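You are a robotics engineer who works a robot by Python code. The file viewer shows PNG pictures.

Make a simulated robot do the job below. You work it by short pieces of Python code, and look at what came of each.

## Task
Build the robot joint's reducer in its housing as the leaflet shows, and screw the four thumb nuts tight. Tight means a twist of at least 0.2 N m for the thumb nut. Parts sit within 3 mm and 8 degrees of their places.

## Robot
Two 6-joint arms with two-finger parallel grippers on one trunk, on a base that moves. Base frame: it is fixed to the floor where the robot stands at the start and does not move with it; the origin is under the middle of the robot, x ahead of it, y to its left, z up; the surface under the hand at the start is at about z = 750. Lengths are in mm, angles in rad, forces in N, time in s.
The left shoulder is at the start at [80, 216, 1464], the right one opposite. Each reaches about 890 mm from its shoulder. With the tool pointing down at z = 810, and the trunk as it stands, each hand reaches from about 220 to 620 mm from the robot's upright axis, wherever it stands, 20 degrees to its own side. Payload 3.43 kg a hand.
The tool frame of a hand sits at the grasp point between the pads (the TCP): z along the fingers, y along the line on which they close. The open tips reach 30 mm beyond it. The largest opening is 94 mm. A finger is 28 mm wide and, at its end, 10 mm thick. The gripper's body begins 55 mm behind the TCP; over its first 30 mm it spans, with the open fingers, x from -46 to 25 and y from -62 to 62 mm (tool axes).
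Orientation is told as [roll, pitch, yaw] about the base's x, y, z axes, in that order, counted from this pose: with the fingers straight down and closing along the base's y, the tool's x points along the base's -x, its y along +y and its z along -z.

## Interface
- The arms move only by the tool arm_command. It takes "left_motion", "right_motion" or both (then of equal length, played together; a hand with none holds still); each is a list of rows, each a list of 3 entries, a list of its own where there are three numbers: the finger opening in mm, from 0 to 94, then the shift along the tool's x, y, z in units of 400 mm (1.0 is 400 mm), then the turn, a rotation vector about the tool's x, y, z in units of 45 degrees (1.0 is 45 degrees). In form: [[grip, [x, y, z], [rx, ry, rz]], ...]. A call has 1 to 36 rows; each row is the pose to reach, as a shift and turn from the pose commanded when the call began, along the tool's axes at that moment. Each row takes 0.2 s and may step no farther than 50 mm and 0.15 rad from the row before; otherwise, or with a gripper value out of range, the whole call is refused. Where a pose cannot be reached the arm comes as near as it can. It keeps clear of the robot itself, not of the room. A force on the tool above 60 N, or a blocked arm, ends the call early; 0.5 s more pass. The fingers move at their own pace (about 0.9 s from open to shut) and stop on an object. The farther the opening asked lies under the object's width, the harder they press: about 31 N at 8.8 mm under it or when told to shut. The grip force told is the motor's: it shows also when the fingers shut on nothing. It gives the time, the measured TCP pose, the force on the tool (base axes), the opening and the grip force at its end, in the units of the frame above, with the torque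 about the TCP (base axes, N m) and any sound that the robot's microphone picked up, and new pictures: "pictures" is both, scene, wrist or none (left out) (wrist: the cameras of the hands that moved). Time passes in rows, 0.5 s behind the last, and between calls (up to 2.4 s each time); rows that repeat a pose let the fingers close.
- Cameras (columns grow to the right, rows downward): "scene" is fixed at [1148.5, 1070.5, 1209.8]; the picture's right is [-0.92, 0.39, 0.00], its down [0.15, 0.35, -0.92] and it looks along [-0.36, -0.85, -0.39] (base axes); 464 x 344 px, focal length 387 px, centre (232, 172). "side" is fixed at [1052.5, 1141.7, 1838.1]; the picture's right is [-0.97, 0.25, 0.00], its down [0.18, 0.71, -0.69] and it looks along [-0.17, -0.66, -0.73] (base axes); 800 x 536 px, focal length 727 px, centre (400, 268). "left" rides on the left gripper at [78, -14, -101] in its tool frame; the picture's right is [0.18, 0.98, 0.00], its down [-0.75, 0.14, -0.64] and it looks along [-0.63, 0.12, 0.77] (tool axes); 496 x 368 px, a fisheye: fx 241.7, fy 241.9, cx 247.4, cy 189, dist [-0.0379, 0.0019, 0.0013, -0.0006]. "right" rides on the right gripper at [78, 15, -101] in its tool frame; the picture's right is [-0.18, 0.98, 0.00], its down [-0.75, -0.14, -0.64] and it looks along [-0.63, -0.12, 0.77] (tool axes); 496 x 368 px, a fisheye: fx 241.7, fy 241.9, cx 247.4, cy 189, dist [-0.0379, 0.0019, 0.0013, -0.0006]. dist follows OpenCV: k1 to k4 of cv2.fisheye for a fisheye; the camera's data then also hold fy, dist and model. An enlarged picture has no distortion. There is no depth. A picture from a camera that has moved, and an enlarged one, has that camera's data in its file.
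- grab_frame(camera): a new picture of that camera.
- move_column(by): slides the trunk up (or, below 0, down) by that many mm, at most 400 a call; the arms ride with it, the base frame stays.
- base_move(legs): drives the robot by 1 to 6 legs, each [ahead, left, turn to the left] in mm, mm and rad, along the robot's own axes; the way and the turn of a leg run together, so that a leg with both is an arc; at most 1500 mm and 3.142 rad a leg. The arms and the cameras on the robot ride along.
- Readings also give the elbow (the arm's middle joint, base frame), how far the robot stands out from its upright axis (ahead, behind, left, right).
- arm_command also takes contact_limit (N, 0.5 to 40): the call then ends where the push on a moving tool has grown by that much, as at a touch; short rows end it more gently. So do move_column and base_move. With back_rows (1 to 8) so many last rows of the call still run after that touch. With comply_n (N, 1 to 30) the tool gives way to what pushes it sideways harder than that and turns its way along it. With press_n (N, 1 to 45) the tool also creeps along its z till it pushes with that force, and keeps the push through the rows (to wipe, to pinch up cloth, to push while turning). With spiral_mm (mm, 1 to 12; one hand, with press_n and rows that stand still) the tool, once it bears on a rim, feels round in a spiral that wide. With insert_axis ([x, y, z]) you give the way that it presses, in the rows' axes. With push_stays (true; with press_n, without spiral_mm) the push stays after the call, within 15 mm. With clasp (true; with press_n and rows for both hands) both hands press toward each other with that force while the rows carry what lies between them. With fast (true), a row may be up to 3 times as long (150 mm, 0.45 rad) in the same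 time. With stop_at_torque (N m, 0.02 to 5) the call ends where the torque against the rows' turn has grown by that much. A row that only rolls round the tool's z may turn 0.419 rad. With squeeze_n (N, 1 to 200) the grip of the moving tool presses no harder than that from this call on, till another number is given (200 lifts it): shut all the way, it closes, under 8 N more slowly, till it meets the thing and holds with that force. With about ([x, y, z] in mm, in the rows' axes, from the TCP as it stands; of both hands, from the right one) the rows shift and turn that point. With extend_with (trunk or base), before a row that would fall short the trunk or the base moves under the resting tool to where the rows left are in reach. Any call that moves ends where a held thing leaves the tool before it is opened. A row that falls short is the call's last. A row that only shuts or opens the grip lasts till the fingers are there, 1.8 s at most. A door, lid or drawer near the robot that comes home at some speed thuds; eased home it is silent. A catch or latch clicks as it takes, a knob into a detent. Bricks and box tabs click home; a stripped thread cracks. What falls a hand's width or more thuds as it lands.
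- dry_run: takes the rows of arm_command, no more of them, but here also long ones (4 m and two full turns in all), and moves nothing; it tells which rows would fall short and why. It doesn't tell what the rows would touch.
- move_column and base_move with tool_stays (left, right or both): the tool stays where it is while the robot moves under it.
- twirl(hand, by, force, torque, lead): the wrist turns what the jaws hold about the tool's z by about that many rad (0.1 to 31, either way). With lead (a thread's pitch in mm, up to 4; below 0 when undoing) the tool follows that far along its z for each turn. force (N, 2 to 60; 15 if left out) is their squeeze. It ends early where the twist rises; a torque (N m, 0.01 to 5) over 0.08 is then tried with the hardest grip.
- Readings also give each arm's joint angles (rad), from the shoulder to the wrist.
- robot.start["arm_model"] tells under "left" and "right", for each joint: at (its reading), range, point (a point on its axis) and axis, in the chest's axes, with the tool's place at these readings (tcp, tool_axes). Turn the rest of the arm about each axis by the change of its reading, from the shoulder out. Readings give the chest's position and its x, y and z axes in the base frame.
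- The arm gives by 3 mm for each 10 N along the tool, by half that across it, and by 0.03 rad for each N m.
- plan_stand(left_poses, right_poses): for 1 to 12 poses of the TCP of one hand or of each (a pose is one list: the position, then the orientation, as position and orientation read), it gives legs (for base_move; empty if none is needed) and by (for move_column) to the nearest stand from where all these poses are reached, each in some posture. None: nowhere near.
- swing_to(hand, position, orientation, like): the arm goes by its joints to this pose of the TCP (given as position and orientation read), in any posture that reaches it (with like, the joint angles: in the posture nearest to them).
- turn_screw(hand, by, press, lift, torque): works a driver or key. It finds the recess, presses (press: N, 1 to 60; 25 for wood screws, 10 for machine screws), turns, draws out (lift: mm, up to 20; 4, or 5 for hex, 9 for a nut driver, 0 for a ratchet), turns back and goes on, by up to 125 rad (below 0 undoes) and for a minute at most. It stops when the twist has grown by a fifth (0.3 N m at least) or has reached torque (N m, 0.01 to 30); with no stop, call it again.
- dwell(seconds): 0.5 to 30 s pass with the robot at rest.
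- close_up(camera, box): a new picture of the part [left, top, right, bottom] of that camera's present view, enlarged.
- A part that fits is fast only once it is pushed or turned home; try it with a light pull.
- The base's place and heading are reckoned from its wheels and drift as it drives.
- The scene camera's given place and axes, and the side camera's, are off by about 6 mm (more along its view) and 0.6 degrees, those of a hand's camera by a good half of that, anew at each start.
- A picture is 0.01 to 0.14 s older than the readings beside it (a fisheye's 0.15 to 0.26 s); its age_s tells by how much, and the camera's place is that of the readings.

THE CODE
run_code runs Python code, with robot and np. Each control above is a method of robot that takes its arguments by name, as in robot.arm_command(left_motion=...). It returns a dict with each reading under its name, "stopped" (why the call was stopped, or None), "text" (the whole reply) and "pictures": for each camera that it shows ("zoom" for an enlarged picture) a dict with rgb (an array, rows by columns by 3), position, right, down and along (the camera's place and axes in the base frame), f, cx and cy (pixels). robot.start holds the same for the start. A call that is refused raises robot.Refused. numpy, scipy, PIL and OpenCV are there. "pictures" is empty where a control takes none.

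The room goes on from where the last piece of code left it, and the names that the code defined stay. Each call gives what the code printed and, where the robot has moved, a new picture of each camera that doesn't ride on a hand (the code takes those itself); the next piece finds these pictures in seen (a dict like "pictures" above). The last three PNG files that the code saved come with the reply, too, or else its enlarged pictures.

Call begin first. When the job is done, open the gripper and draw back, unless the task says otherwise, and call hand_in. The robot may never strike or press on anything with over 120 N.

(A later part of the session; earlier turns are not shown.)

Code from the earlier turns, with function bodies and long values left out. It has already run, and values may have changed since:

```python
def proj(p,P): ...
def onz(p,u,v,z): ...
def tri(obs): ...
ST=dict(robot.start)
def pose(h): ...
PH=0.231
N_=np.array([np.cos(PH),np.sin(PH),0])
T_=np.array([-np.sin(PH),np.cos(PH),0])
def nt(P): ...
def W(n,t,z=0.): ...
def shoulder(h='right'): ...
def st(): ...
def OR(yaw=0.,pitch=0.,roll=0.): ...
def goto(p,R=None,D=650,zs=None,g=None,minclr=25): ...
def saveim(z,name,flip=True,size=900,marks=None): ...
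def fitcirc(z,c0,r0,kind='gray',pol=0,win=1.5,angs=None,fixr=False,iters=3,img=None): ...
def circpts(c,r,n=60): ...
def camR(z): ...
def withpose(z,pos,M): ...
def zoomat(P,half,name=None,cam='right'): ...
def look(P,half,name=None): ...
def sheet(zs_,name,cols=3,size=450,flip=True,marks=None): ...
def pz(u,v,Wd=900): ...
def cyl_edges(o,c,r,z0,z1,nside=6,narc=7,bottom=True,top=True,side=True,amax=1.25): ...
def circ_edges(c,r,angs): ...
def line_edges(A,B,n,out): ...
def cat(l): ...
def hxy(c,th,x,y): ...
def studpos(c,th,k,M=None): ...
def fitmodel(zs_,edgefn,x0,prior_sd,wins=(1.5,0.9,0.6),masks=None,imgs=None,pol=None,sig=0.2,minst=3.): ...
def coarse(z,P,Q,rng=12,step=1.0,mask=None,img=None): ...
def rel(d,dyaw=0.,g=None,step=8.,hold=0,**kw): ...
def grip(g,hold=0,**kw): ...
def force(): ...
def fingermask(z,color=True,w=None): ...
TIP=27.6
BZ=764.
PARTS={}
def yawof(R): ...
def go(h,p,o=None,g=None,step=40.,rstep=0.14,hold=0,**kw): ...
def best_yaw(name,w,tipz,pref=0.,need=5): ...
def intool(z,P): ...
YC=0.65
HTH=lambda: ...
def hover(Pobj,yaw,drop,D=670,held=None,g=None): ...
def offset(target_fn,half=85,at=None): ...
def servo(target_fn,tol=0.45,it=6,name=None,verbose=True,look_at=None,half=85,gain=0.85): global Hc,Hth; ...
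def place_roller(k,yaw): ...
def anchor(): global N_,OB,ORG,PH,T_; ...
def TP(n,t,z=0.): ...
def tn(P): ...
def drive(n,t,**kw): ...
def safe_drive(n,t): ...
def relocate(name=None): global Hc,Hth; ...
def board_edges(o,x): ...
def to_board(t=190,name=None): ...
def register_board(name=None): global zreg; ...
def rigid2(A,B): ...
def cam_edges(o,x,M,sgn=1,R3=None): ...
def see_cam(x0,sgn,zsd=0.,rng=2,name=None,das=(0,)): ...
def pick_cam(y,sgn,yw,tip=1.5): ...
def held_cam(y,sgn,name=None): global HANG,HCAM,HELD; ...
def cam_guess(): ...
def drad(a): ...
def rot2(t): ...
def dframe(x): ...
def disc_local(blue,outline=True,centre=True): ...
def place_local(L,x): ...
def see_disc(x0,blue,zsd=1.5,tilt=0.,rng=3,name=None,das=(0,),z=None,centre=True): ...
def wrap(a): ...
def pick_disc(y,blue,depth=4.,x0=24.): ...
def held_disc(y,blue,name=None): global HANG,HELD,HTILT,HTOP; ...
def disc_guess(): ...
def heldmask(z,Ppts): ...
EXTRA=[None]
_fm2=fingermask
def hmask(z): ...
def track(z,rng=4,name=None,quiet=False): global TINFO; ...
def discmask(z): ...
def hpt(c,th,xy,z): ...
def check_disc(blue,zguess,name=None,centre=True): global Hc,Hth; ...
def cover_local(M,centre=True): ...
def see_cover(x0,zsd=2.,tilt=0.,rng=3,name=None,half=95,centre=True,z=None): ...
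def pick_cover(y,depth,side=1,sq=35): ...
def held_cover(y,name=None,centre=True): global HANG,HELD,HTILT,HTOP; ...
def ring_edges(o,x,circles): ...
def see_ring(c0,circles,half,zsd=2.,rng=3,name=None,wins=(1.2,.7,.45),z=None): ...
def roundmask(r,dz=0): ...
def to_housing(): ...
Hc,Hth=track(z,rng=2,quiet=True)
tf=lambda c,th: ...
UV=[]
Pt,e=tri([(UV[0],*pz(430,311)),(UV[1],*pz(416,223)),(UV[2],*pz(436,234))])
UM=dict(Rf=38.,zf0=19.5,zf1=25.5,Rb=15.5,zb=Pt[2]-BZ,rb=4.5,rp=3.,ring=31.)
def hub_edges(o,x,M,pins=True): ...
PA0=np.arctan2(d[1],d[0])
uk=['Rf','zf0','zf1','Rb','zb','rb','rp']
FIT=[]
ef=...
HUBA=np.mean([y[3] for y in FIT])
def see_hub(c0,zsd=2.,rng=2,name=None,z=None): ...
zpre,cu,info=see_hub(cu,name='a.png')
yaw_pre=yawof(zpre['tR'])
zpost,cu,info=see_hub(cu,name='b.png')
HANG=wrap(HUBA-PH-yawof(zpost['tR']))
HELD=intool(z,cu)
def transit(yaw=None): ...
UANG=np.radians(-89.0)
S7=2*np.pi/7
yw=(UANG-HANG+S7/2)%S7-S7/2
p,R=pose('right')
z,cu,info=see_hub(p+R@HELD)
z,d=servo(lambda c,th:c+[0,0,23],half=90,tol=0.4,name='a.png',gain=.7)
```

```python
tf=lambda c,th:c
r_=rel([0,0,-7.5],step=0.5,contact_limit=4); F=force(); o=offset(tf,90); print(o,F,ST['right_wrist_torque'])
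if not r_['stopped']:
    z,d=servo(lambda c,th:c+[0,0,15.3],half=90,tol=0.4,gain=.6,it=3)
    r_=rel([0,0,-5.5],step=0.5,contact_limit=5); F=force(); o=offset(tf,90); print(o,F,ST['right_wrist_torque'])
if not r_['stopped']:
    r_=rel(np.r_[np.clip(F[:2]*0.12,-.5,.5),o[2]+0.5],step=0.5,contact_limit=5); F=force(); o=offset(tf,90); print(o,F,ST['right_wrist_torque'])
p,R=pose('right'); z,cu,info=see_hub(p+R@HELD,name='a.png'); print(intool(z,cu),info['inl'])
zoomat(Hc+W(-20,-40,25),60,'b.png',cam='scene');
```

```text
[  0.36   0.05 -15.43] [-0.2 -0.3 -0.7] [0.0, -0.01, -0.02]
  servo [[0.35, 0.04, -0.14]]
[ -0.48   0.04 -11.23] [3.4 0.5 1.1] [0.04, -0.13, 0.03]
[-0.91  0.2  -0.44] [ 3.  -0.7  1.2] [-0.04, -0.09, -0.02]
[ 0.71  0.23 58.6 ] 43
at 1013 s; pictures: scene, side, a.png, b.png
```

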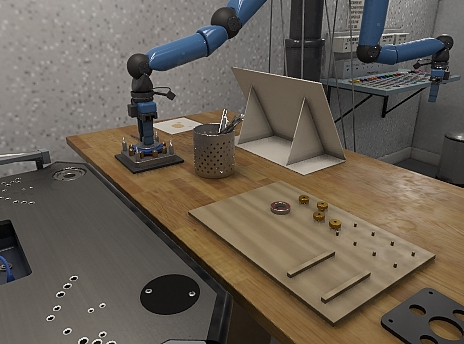

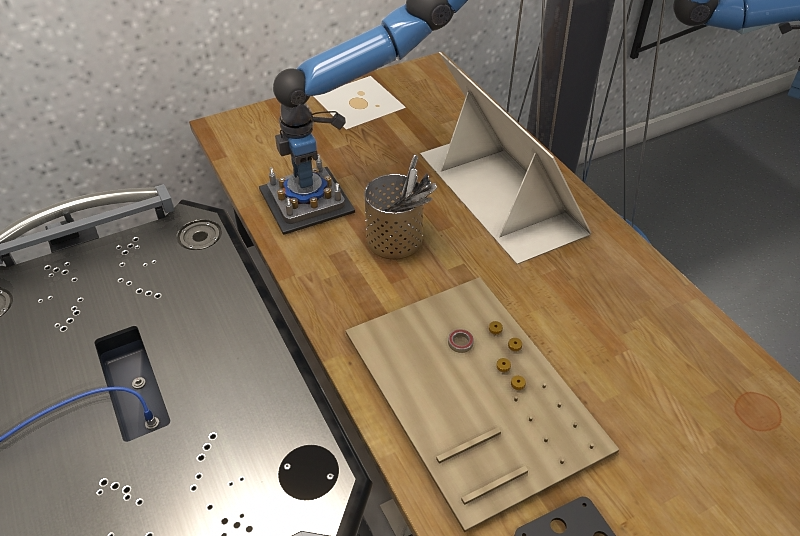

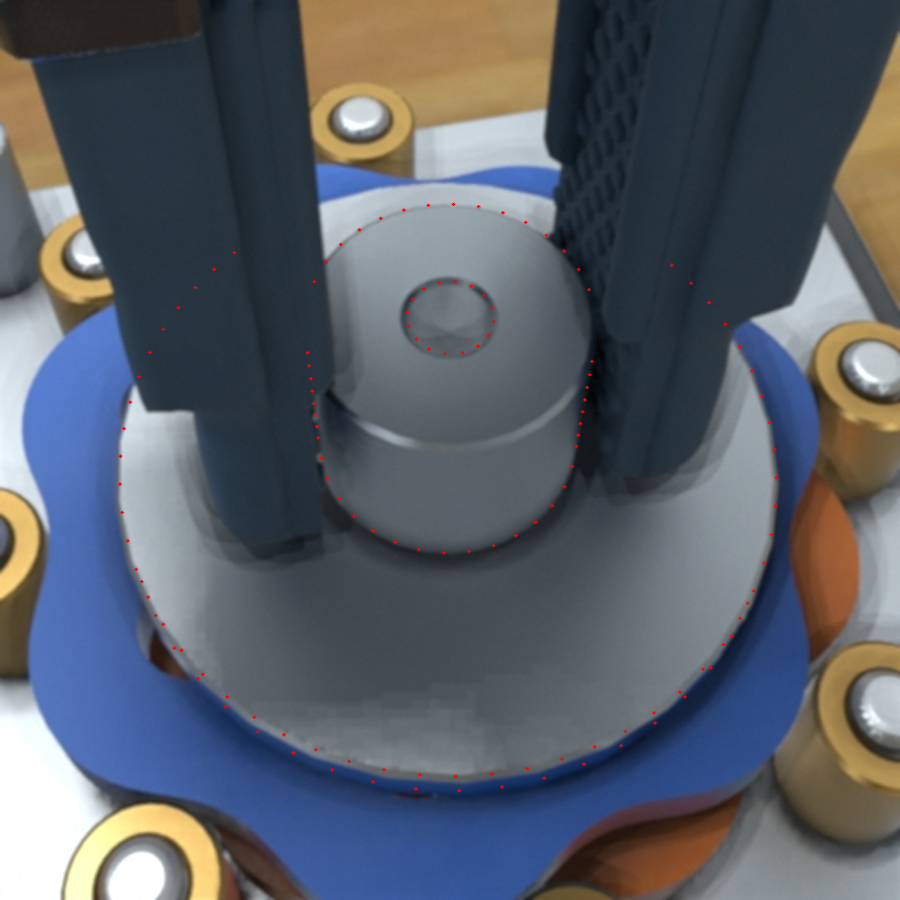

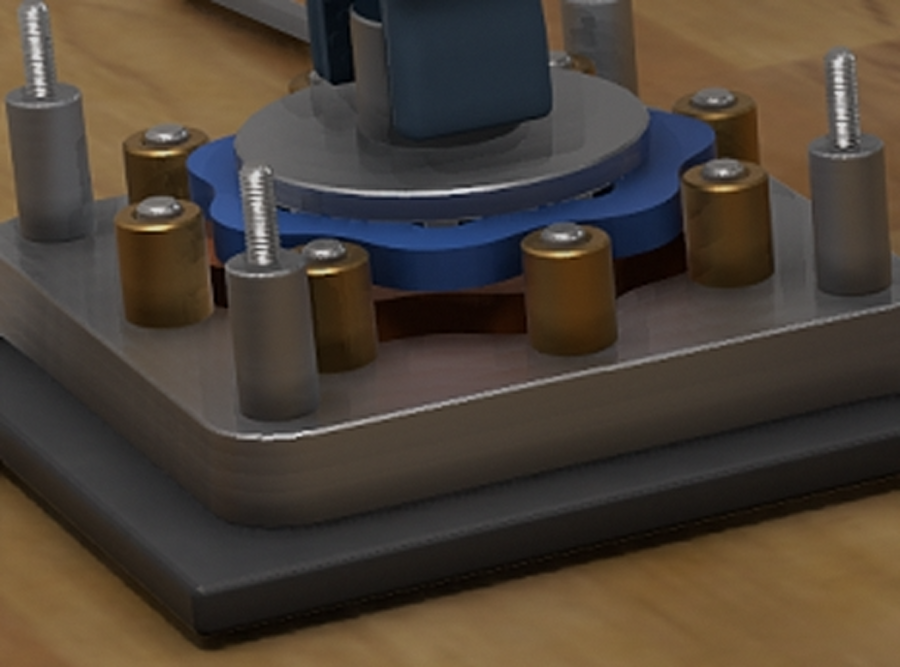

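```python
r_=rel([0.3,0,-3],step=0.3,contact_limit=5); F=force(); print(offset(tf,90),F)
grip(40); rel([0,0,30],step=6); EXTRA[0]=None
z=look(Hc,85); Hc,Hth=track(z,rng=2,quiet=True)
z,cu,info=see_hub(Hc+[0,0,2],name='a.png'); print('hub pin tips',nt(cu-Hc),'boss top',cu[2]-Hc[2]+48,info['inl'])
goto(Hc-T_*80+[0,0,105],OR(np.pi/2,-0.45),D=665); st()
z=look(Hc,90); c_,th_=track(z,rng=3,name='b.png'); z,cu,info=see_hub(c_+[0,0,2],name='c.png'); print('hub pin tips',nt(cu-c_),info['inl']); zobl=z
```

```text
! stopped in row 9 (right hand): the force on the tool changed by as much as was asked; the commanded pose now lies on the row's line, as far along as the tool got
[-0.95  0.16 -0.44] [2.2 1.1 1.4]
hub pin tips [ 0.66 -0.2   0.58] boss top 48.577852882315824 67
tcp nt [ 912.89 -387.87  887.4 ] o [-0.002, -0.453, 1.567] F [ 0.5  0.2 -0.5] w 40.8 g 0.0 | sh [ 345. -294. 1367.] el [ 610. -381. 1138.] D 665 q [ 1.75  0.79  0.7   0.43 -1.62 -1.89] clr 78
housing [ 910.51 -301.96  781.64] -0.08 {'n': 172, 'med': 0.136, 'inl': 121, 'sd': array([0.03, 0.05, 0.07, 0.  ])}
hub pin tips [-0.32  0.05  2.02] 80
at 1024 s; pictures: scene, side, a.png, b.png, c.png
```

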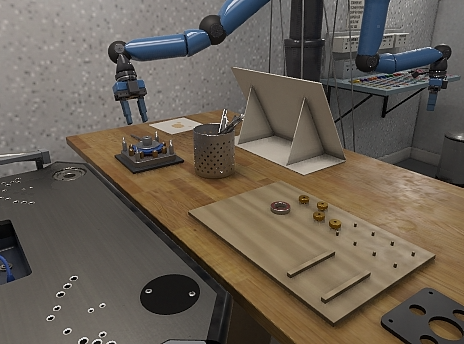

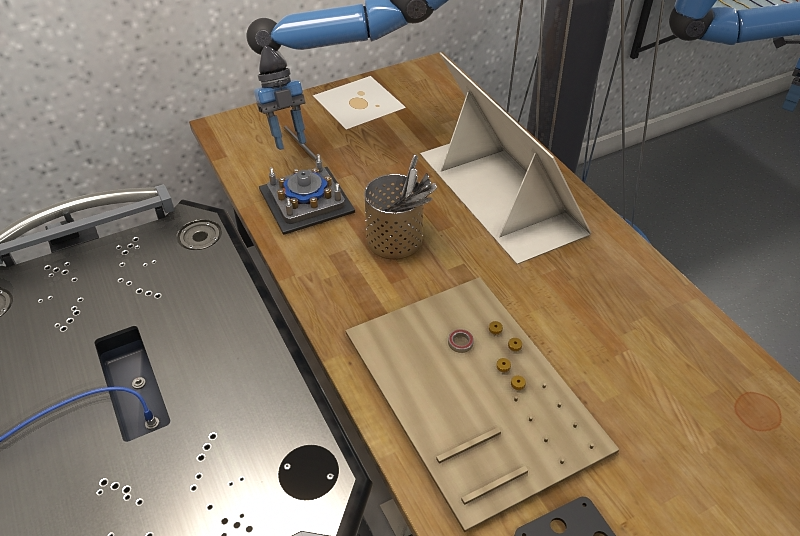

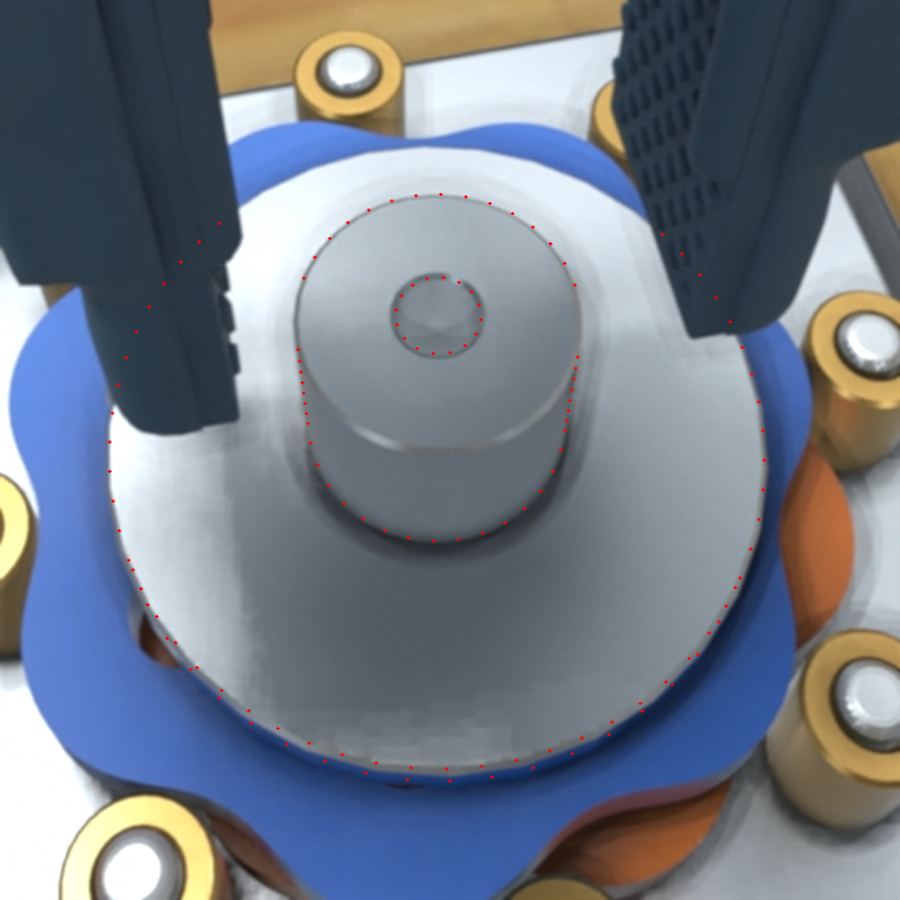

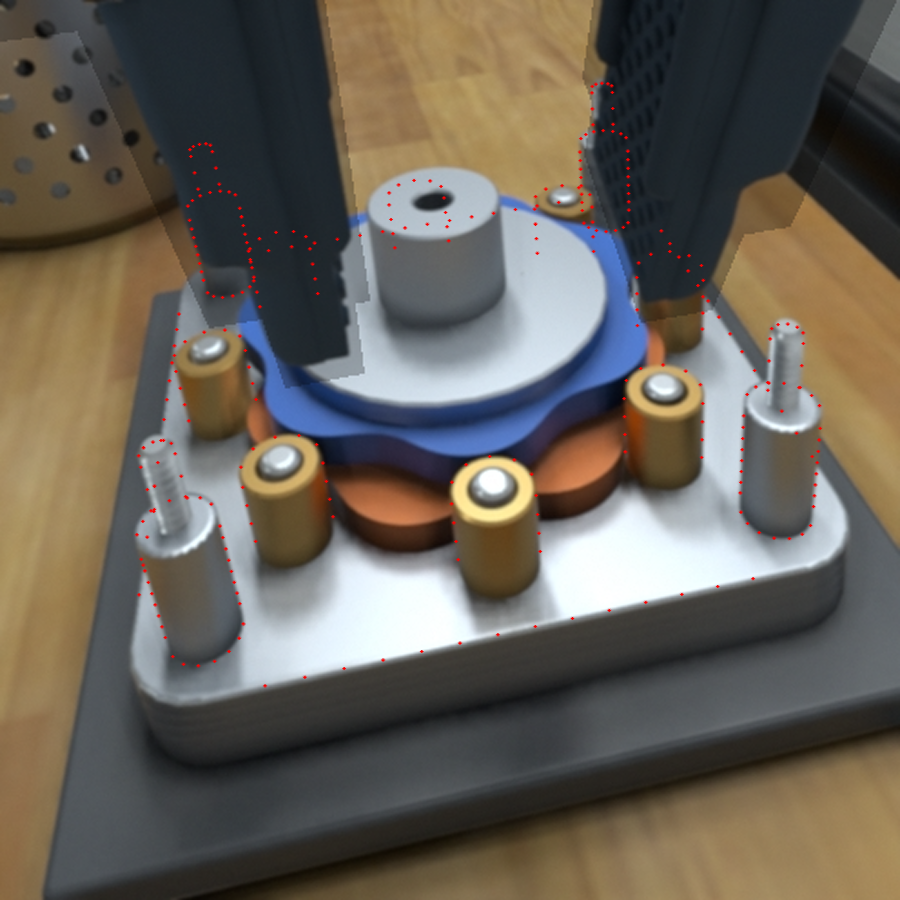

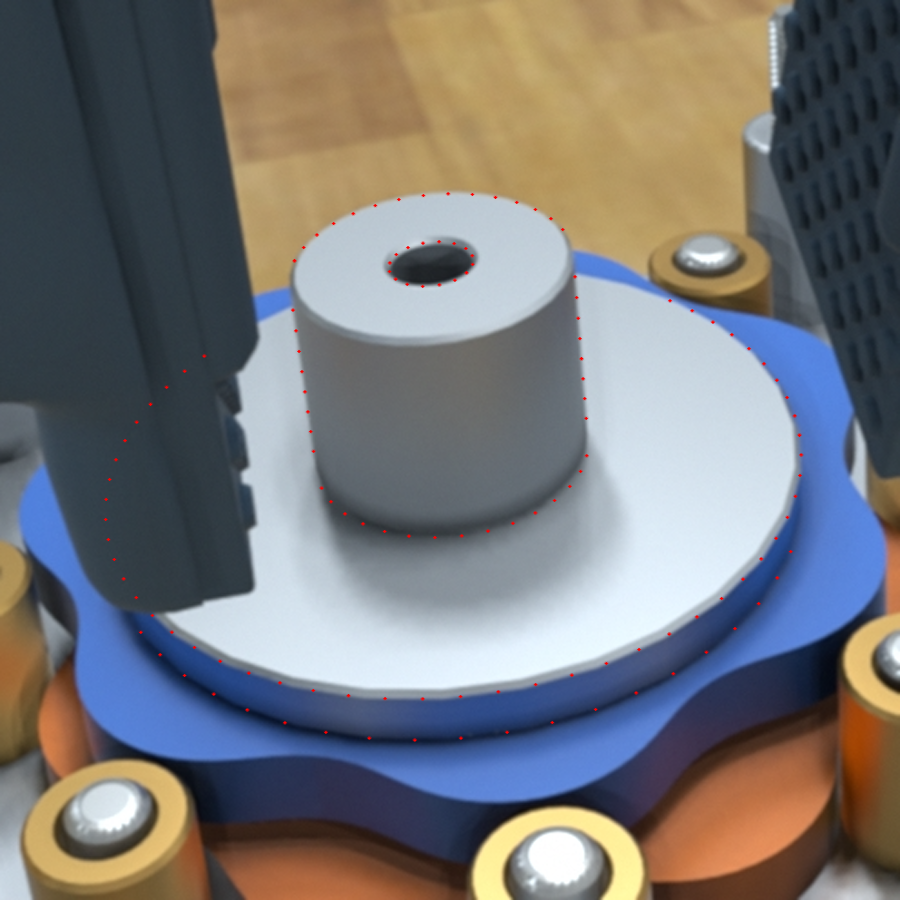

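```python
p,R=pose('right'); goto(p+[0,0,25],OR(0.6),D=655)
to_board(t=190)
P=PARTS['br'][0]; goto(P+[0,0,65],OR(0),D=620,g=60); zr1=look(P,32,'a.png')
goto(P+N_*5+[0,0,65],OR(-2.4),D=620); zr2=look(P,32,'b.png')
```

```text
base [118.1  203.21] 1.454
board shift [-5.34 -1.45] 0.0058 129 0.496
at 1044 s; pictures: scene, side, a.png, b.png
```

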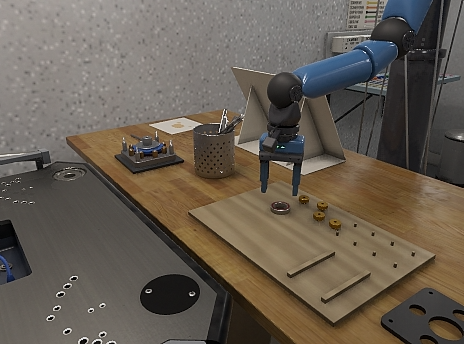

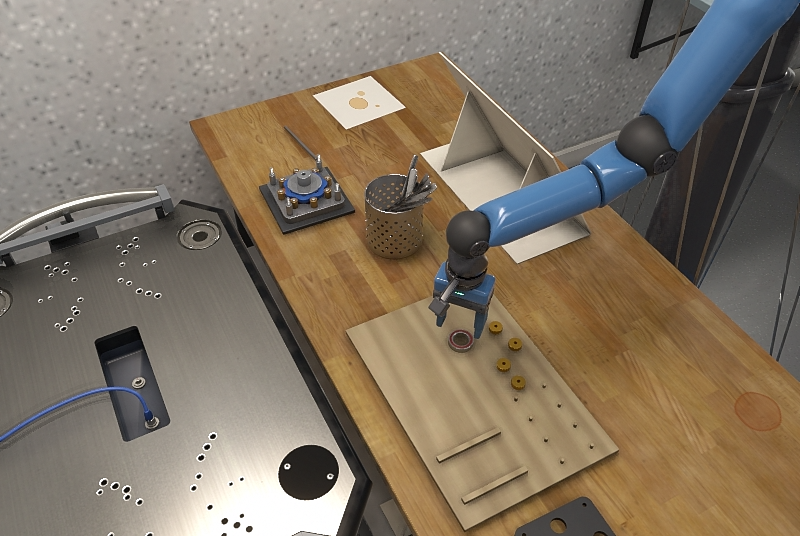

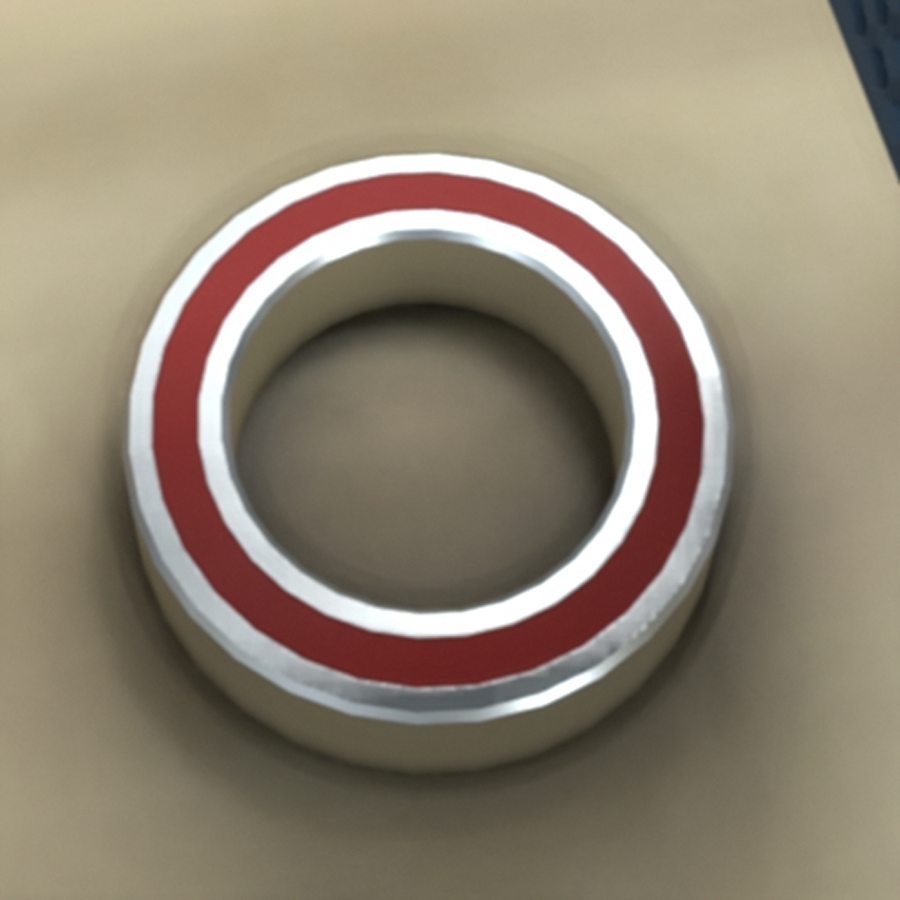

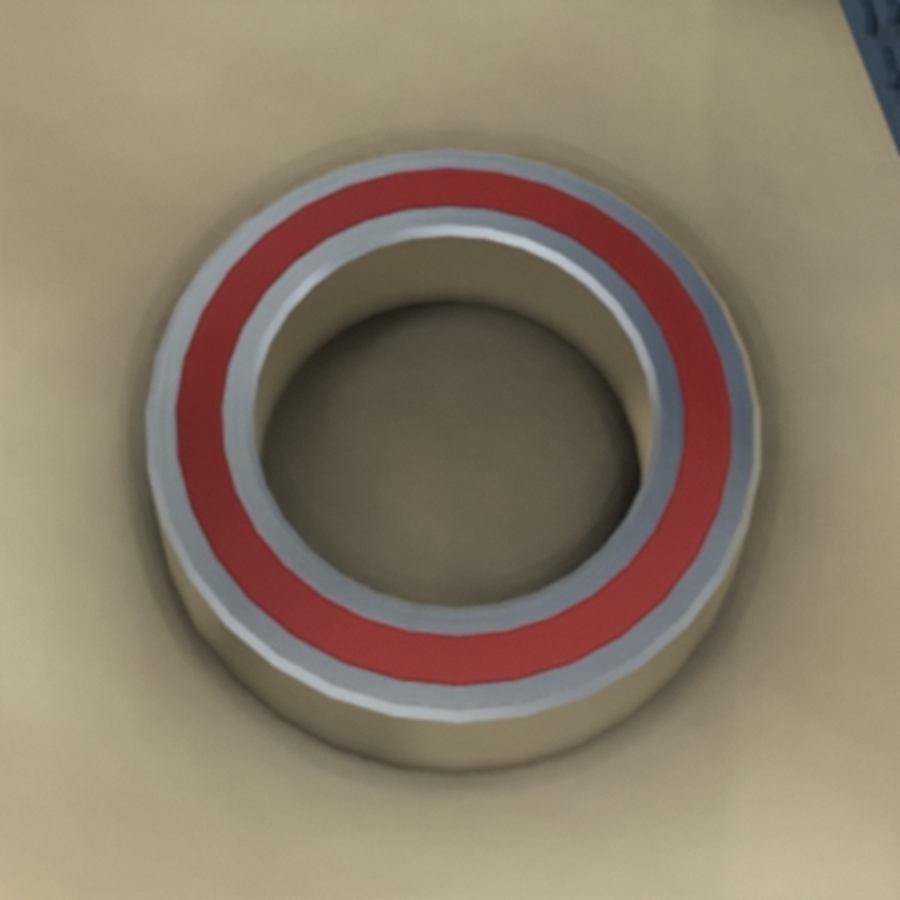

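```python
def redimg(z): a=np.asarray(z['rgb']).astype(float); return 250*(a[...,0]-a[...,1])/(a[...,0]+a[...,1]+10)
cs=[]
for z in (zr1,zr2):
    c0=np.r_[P[:2],776]; c0+=coarse(z,*ring_edges(None,c0,[(17.6,0,40),(21.2,0,40)]),rng=5,step=.5,img=redimg(z))
    a=fitcirc(z,c0,17.6,pol=1,img=redimg(z)); b=fitcirc(z,c0,21.2,pol=-1,img=redimg(z)); cs.append((z,*proj(z,b['c']))); print(a['r'],b['r'],tn(b['c']))
Pb,e=tri(cs); print(tn(Pb),e,Pb[2]-BZ)
for z in (zr1,zr2):
    a=fitcirc(z,Pb,17.6,pol=1,img=redimg(z)); b=fitcirc(z,Pb,21.2,pol=-1,img=redimg(z)); i_=fitcirc(z,b['c']-[0,0,.5],15.3,'gray',1,win=1); o_=fitcirc(z,b['c']-[0,0,.5],23.5,'gray',0,win=.8); print(a['r'],b['r'],i_['r'],o_['r'])
```

```text
17.696048286443872 20.924177060178376 [792.49 225.52 776.  ]
17.622374887925428 21.09192761881001 [792.6  224.73 776.  ]
[792.57 225.13 775.99] [0.3951314203806046, 0.3951314203807043] 11.99197761416383
17.696445020622033 20.92581205222458 15.786719155952655 23.238860361412545
17.626270731639586 21.093130856515725 15.224175154340138 23.432034786201996
at 1044 s; pictures: none, as the robot has not moved
```

```python
BC=[(21.0,12.,60),(17.66,12.,50)]
def see_bearing(c0,zsd=2.,rng=3,name=None,half=30):
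    c0=np.array(c0,float); z=look(c0+[0,0,10],half); m=fingermask(z,color=False); im=redimg(z)
    def ef(o,y):
        P,Q=ring_edges(o,y,BC); return P,Q,np.r_[-np.ones(60),np.ones(50)]
    if rng: c0=c0+coarse(z,*ef(None,c0)[:2],rng=rng,step=.4,mask=m,img=im)
    y,info=fitmodel(z,ef,c0,[3,3,zsd],wins=(1.2,.7,.45),minst=2,sig=.12,masks=[m],imgs=[im])
    if name: saveim(z,name,marks=[(proj(z,ef(None,y)[0]),(0,255,0))])
    return z,y,info
cb_=np.r_[Pb[:2],BZ]; PARTS['br'][0]=Pb.copy(); yw,gap=best_yaw('br',58,3); print(yw,gap)
goto(cb_+[0,0,TIP+30],OR(yw),D=620,g=58)
for h in (16,3,3):
    z,cb_,info=see_bearing(cb_); d=cb_-z['tR']@[0,YC,TIP+h]-z['tp']; print(nt(d),cb_[2],info['inl'])
    if np.linalg.norm(d)<0.6: break
    r_=rel(d,step=3,contact_limit=4); assert not r_['stopped']
grip(0,squeeze_n=20); print(ST['right_width'],ST['right_grasp_force'])
rel([0,0,12],step=3); z,cb_,info=see_bearing(cb_+[0,0,12],name='b.png'); HELD=intool(z,cb_); print(HELD,info)
rel([0,0,25],step=8); del PARTS['br']
to_housing(); EXTRA[0]=lambda z:heldmask(z,circpts(z['tp']+z['tR']@HELD+[0,0,6],26))
p,R=pose('right'); go('right',p+N_*45); relocate()
hover(Hc+[0,0,60],0,34); st()
p,R=pose('right'); z,cb_,info=see_bearing(p+R@HELD); print(intool(z,cb_),info['inl'])
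z,d=servo(lambda c,th:c+[0,0,52.5],half=90,tol=0.35,gain=.7)
z2=look(Hc+[0,0,52],32); saveim(z2,'a.png',marks=[(proj(z2,circpts(Hc+[0,0,49.5],14.95)),(0,255,0))])
```

```text
0.0 38.79188570438577
[  0.24   1.1  -14.28] 763.5902308342735 110
[  0.4   -0.64 -13.25] 764.4399152405393 110
[ 0.34 -0.08  0.28] 763.7457583930134 110
45.5 18.0
[-0.02  0.62 29.62] {'n': 93, 'med': 0.027, 'inl': 93, 'sd': array([0.05, 0.02, 0.08])}
base [ 133.   -338.06] 1.459
housing moved [ 2.6   8.67 -0.5 ] base now [ 131.24 -344.01] 1.456
tcp nt [ 914.68 -305.34  871.2 ] o [0.002, -0.003, -0.003] F [ 0.5 -0.2 -1.9] w 45.5 g 18.1 | sh [ 355. -289. 1414.] el [ 601. -299. 1145.] D 654 q [ 1.49  0.64  0.83  0.   -1.47 -0.03] clr 80
[ 0.23  0.58 29.48] 93
  servo [[-0.65, 2.79, -6.96], [0.26, -0.73, 0.39], [0.31, -0.75, 0.43], [-0.32, 0.43, -0.46], [-0.31, 0.49, -0.37], [0.48, -0.81, 0.73]]
at 1074 s; pictures: scene, side, b.png, a.png
```

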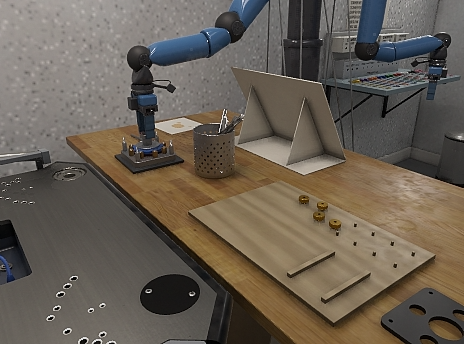

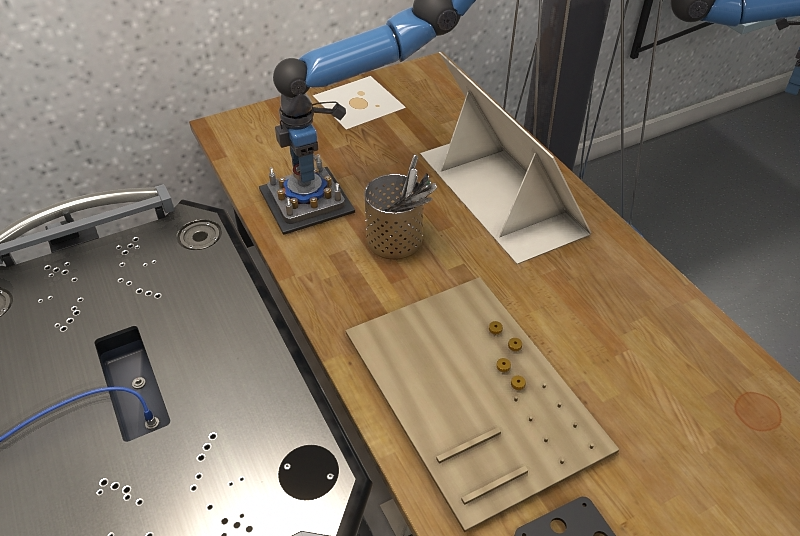

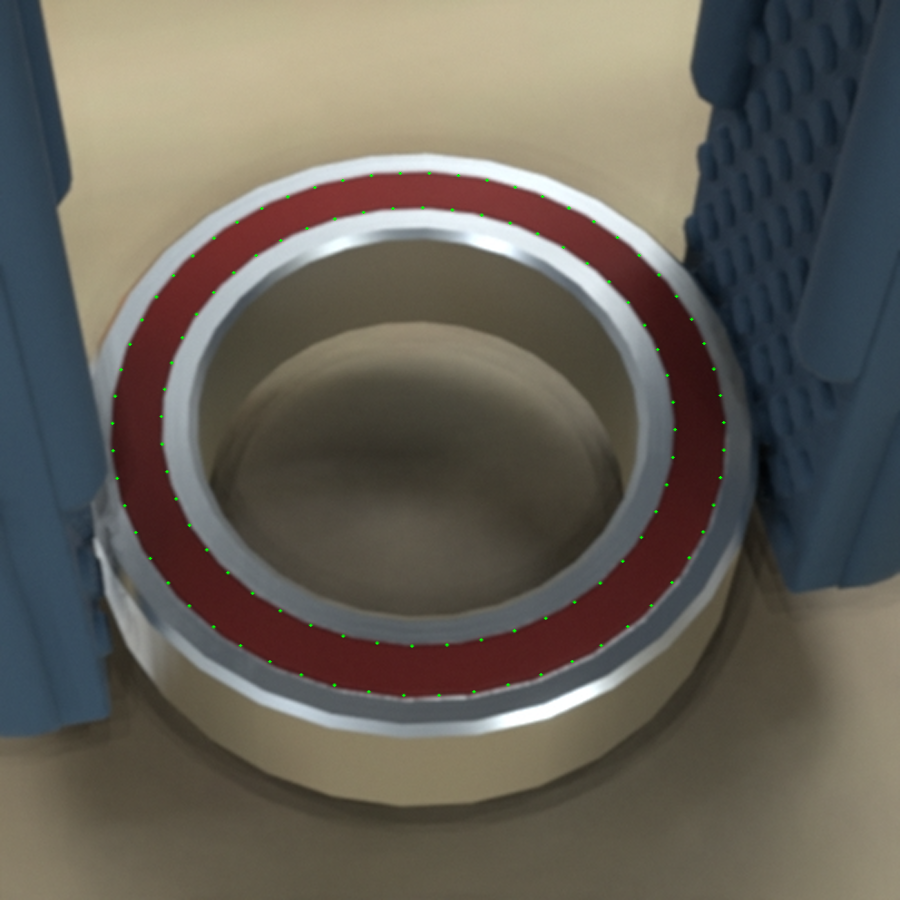

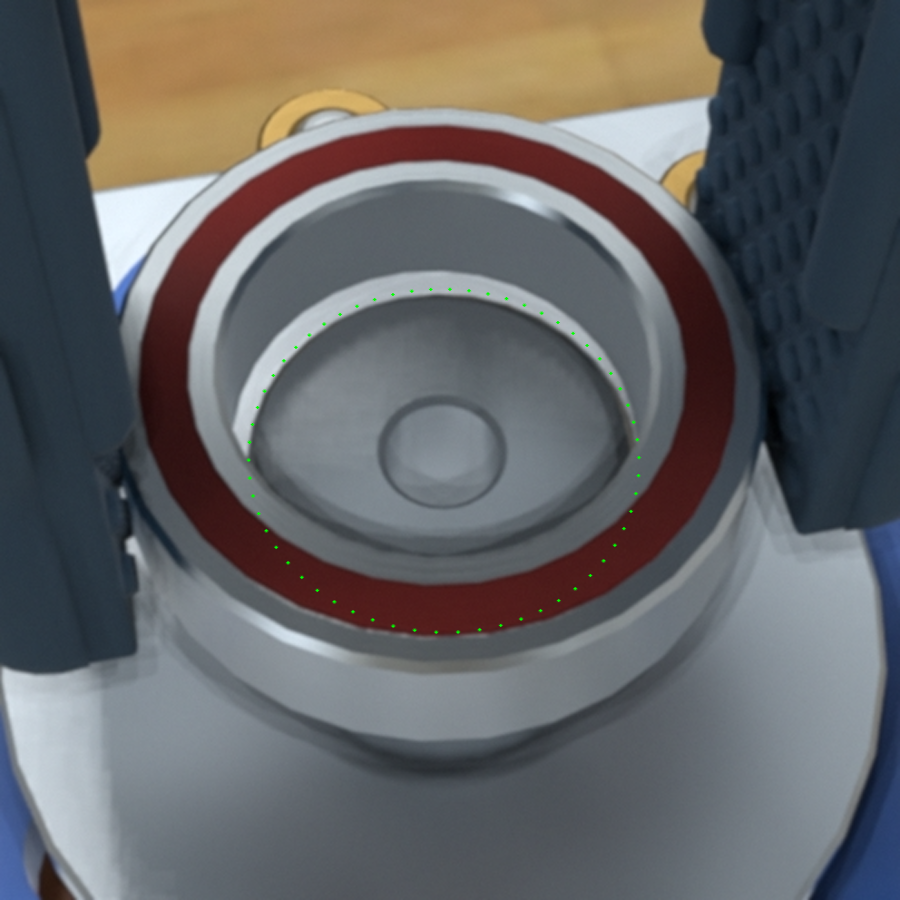

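```python
z,d=servo(lambda c,th:hpt(c,th,[-0.2,0],51.5),half=90,tol=0.5,gain=.55,it=5)
r_=rel([0,0,-6],step=0.4,contact_limit=4); F=force(); o=offset(tf,90); print(o,F)
if o[2]>-48:
    r_=rel(np.r_[np.clip(F[:2]*0.12,-.5,.5),o[2]+26-1.5],step=0.7,contact_limit=6); F=force(); o=offset(tf,90); print(o,F)
z2=look(Hc+[0,0,40],40,'a.png'); st()
```

```text
servo [[0.27, -0.86, -0.33], [-0.1, 0.44, -0.89]]
[  0.43   0.17 -46.01] [-0.1  0.6 -0.2]
  ! stopped in row 31 (right hand): the force on the tool changed by as much as was asked; the commanded pose now lies on the row's line, as far along as the tool got
[  0.16  -0.04 -25.92] [ 0.2  0.1 -0.2]
tcp nt [ 913.72 -303.29  839.2 ] o [0.002, -0.005, -0.003] F [ 0.2  0.1 -0.2] w 45.5 g 17.6 | sh [ 355. -288. 1414.] el [ 618. -295. 1158.] D 670 q [ 1.48  0.69  0.62  0.   -1.31 -0.03] clr 99
at 1087 s; pictures: scene, side, a.png
```

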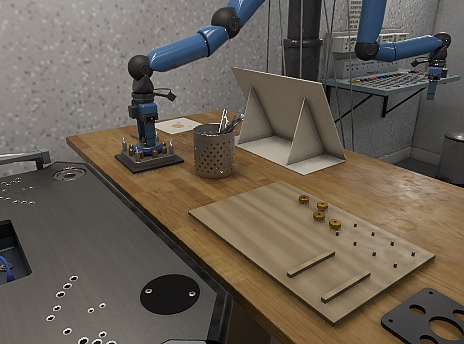

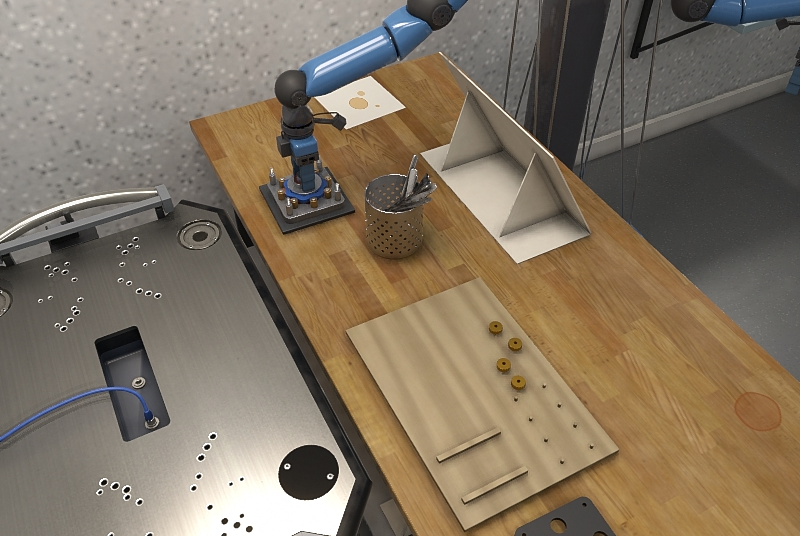

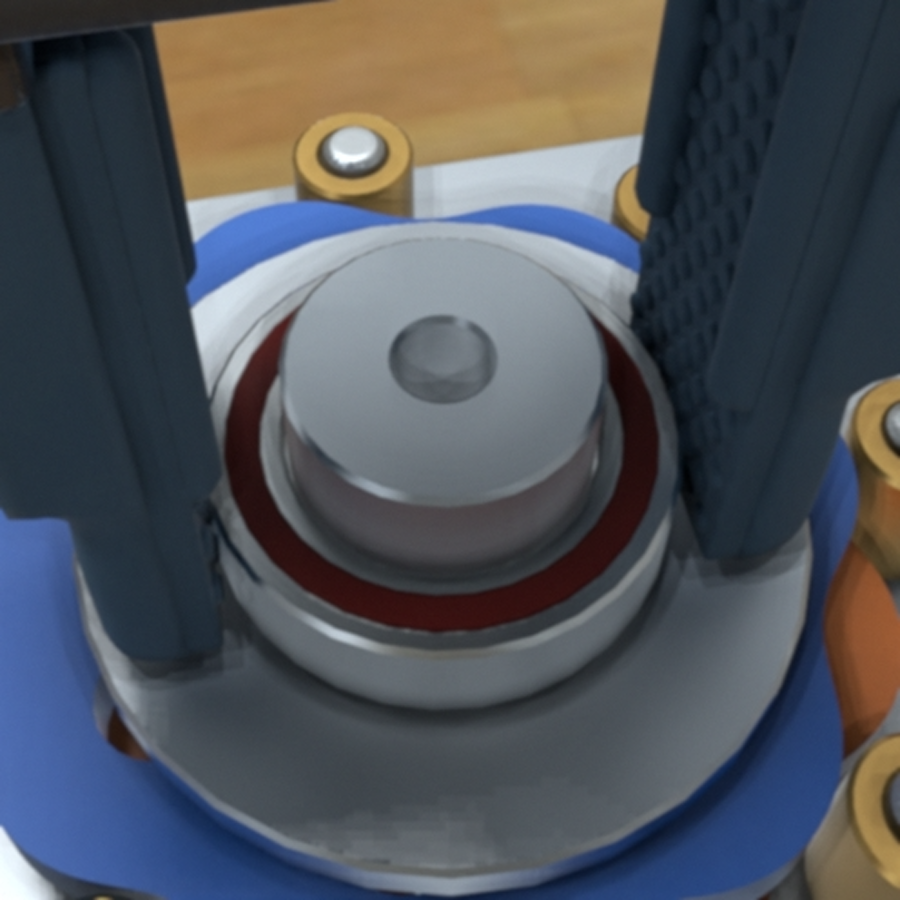

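```python
rel([0,0,0.4]); grip(56); rel([0,0,35],step=6); EXTRA[0]=None; grip(94)
XV=[]
for yw in (0,1.57,-1.2):
    goto(Hc+[0,0,125],OR(yw),D=660); z=look(Hc,105); c_,th_=track(z,rng=2,quiet=True); _,cb_,info=see_bearing(c_+[0,0,26],zsd=0.01); print('bearing',nt(cb_-c_),info['inl'])
    XV.append((z,c_,th_,[look(studpos(c_,th_,k)+[0,0,40],14) for k in range(4)]))
Hc,Hth=c_,th_
goto(Hc+[0,0,125],OR(0),D=660)
saveim(XV[0][0],'a.png')
sheet(XV[0][3]+XV[1][3],'b.png',4,400,marks=[[(proj(z,circpts(studpos(v[1],v[2],k)+[0,0,43.7],2.87,20)),(255,0,0)),(proj(z,circpts(studpos(v[1],v[2],k)+[0,0,45],2,20)),(0,255,0))] for v in XV[:2] for k,z in enumerate(v[3])])
```

```text
bearing [-0.17  0.1  26.  ] 94
bearing [-0.22 -0.01 26.  ] 93
bearing [-0.03  0.08 26.  ] 93
at 1104 s; pictures: scene, side, a.png, b.png
```

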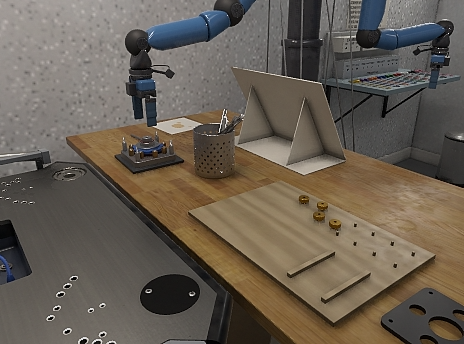

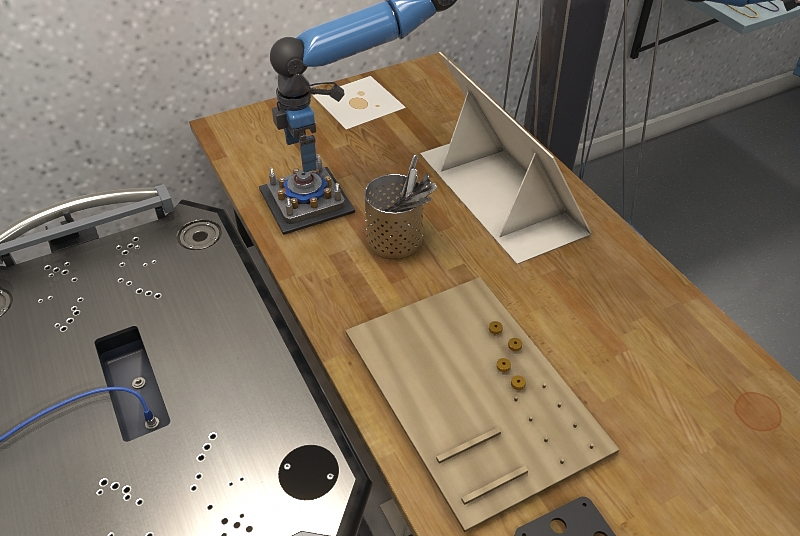

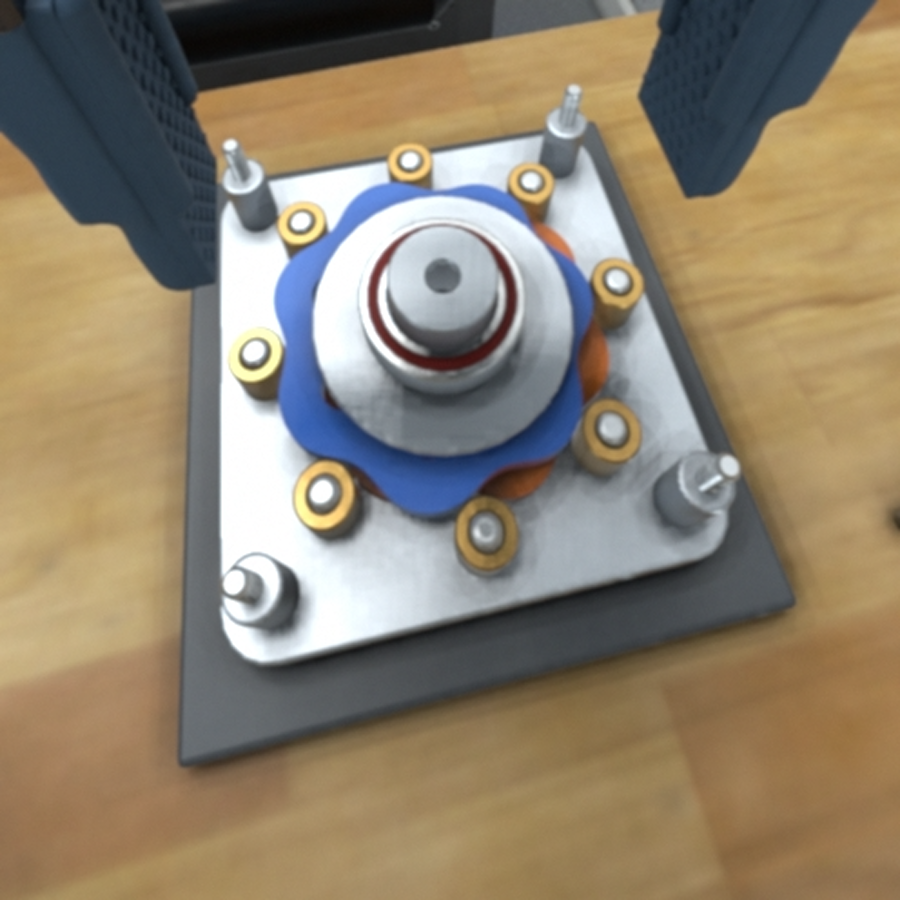

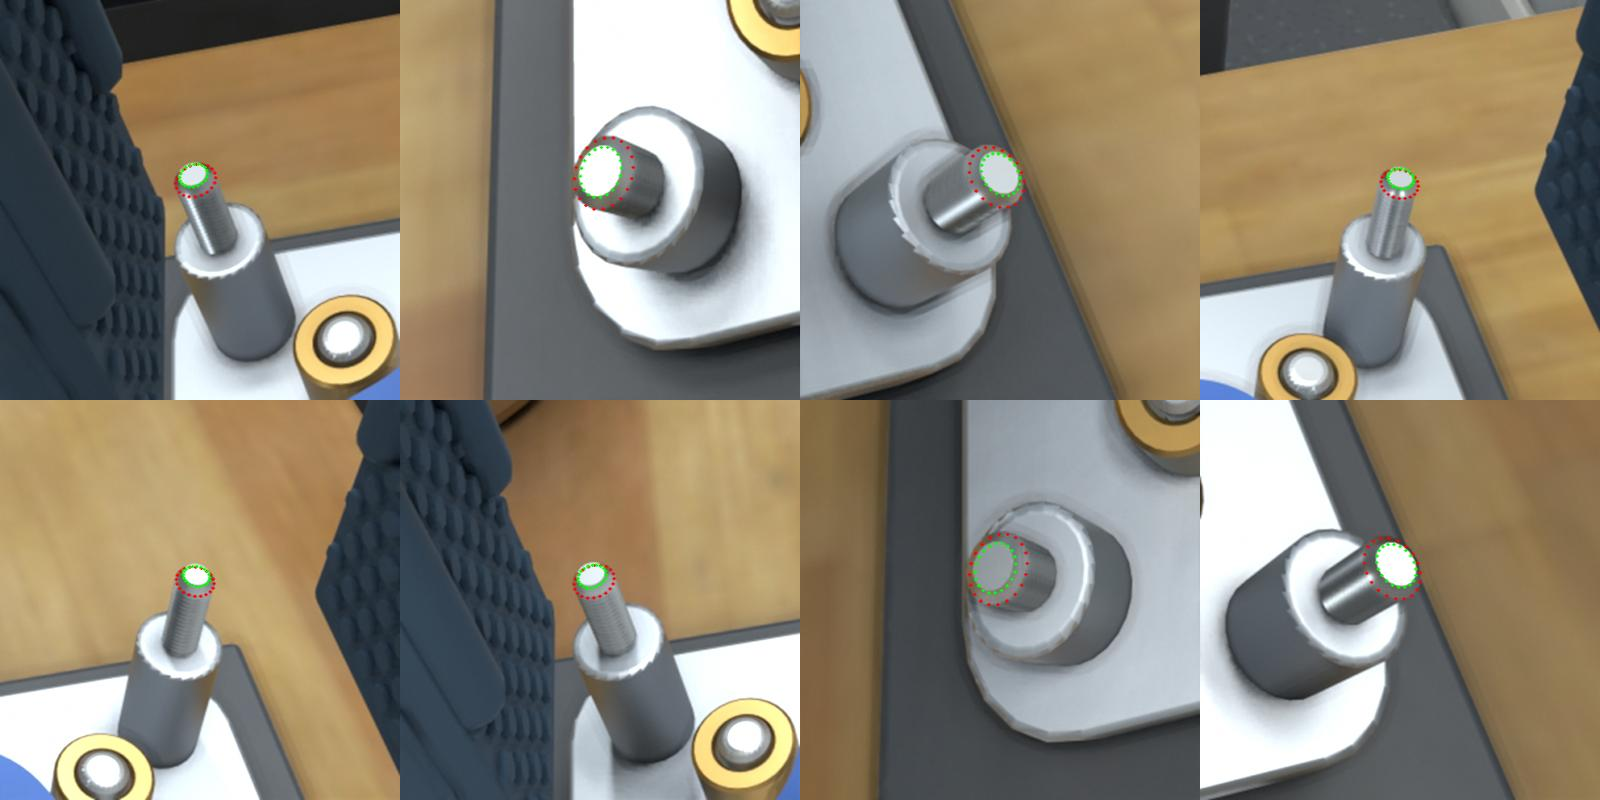

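```python
def foot_edges(o,c,th,b,zt,zb=-30.):
    l=[]
    for k in range(4):
        t=th+k*np.pi/2; u=np.array([np.cos(t),np.sin(t),0]); zz=zb if (o-c)@u>b else zt
        l.append(line_edges(hxy(c,t,b,-78)+[0,0,zz],hxy(c,t,b,78)+[0,0,zz],30,u))
    return cat(l)
def woodimg(z): a=np.asarray(z['rgb']).astype(float); return a[...,0]-a[...,2]
XZ=[withpose(v[0],v[0]['position']-v[1]+Hc,camR(v[0])) for v in XV]
y,info=fitmodel(XZ,lambda o,y:foot_edges(o,Hc,Hth,y[0],y[1]),[84,-22],[4,4],imgs=[woodimg(z) for z in XZ],masks=[_fm2(z,color=False,w=94) for z in XZ],wins=(4,2,1),pol=1,minst=2); print(y,info); FOOT=y
saveim(XZ[2],'b.png',marks=[(proj(XZ[2],foot_edges(XZ[2]['position'],Hc,Hth,*FOOT)[0]),(0,255,0))])
to_board(t=300)
c=PARTS['pcover'][0]; goto(c+[0,0,140]-T_*25,OR(0),D=640,g=62)
z,yk,info=see_cover(np.r_[c,PH],rng=14,name='a.png'); print(tn(yk[:3]),np.degrees(yk[3]-PH),info)
```

```text
[ 84.78 -19.66] {'n': 317, 'med': 0.087, 'inl': 297, 'sd': array([0.02, 0.05])}
base [120.3  321.79] 1.452
board shift [ 2.88 -2.27] -0.0061 100 0.115
[823.45 637.79 760.26] 0.6506242843210105 {'n': 257, 'med': 0.076, 'inl': 252, 'sd': array([0.02, 0.01, 0.05, 0.  , 0.  , 0.  ])}
at 1116 s; pictures: scene, side, b.png, a.png
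```

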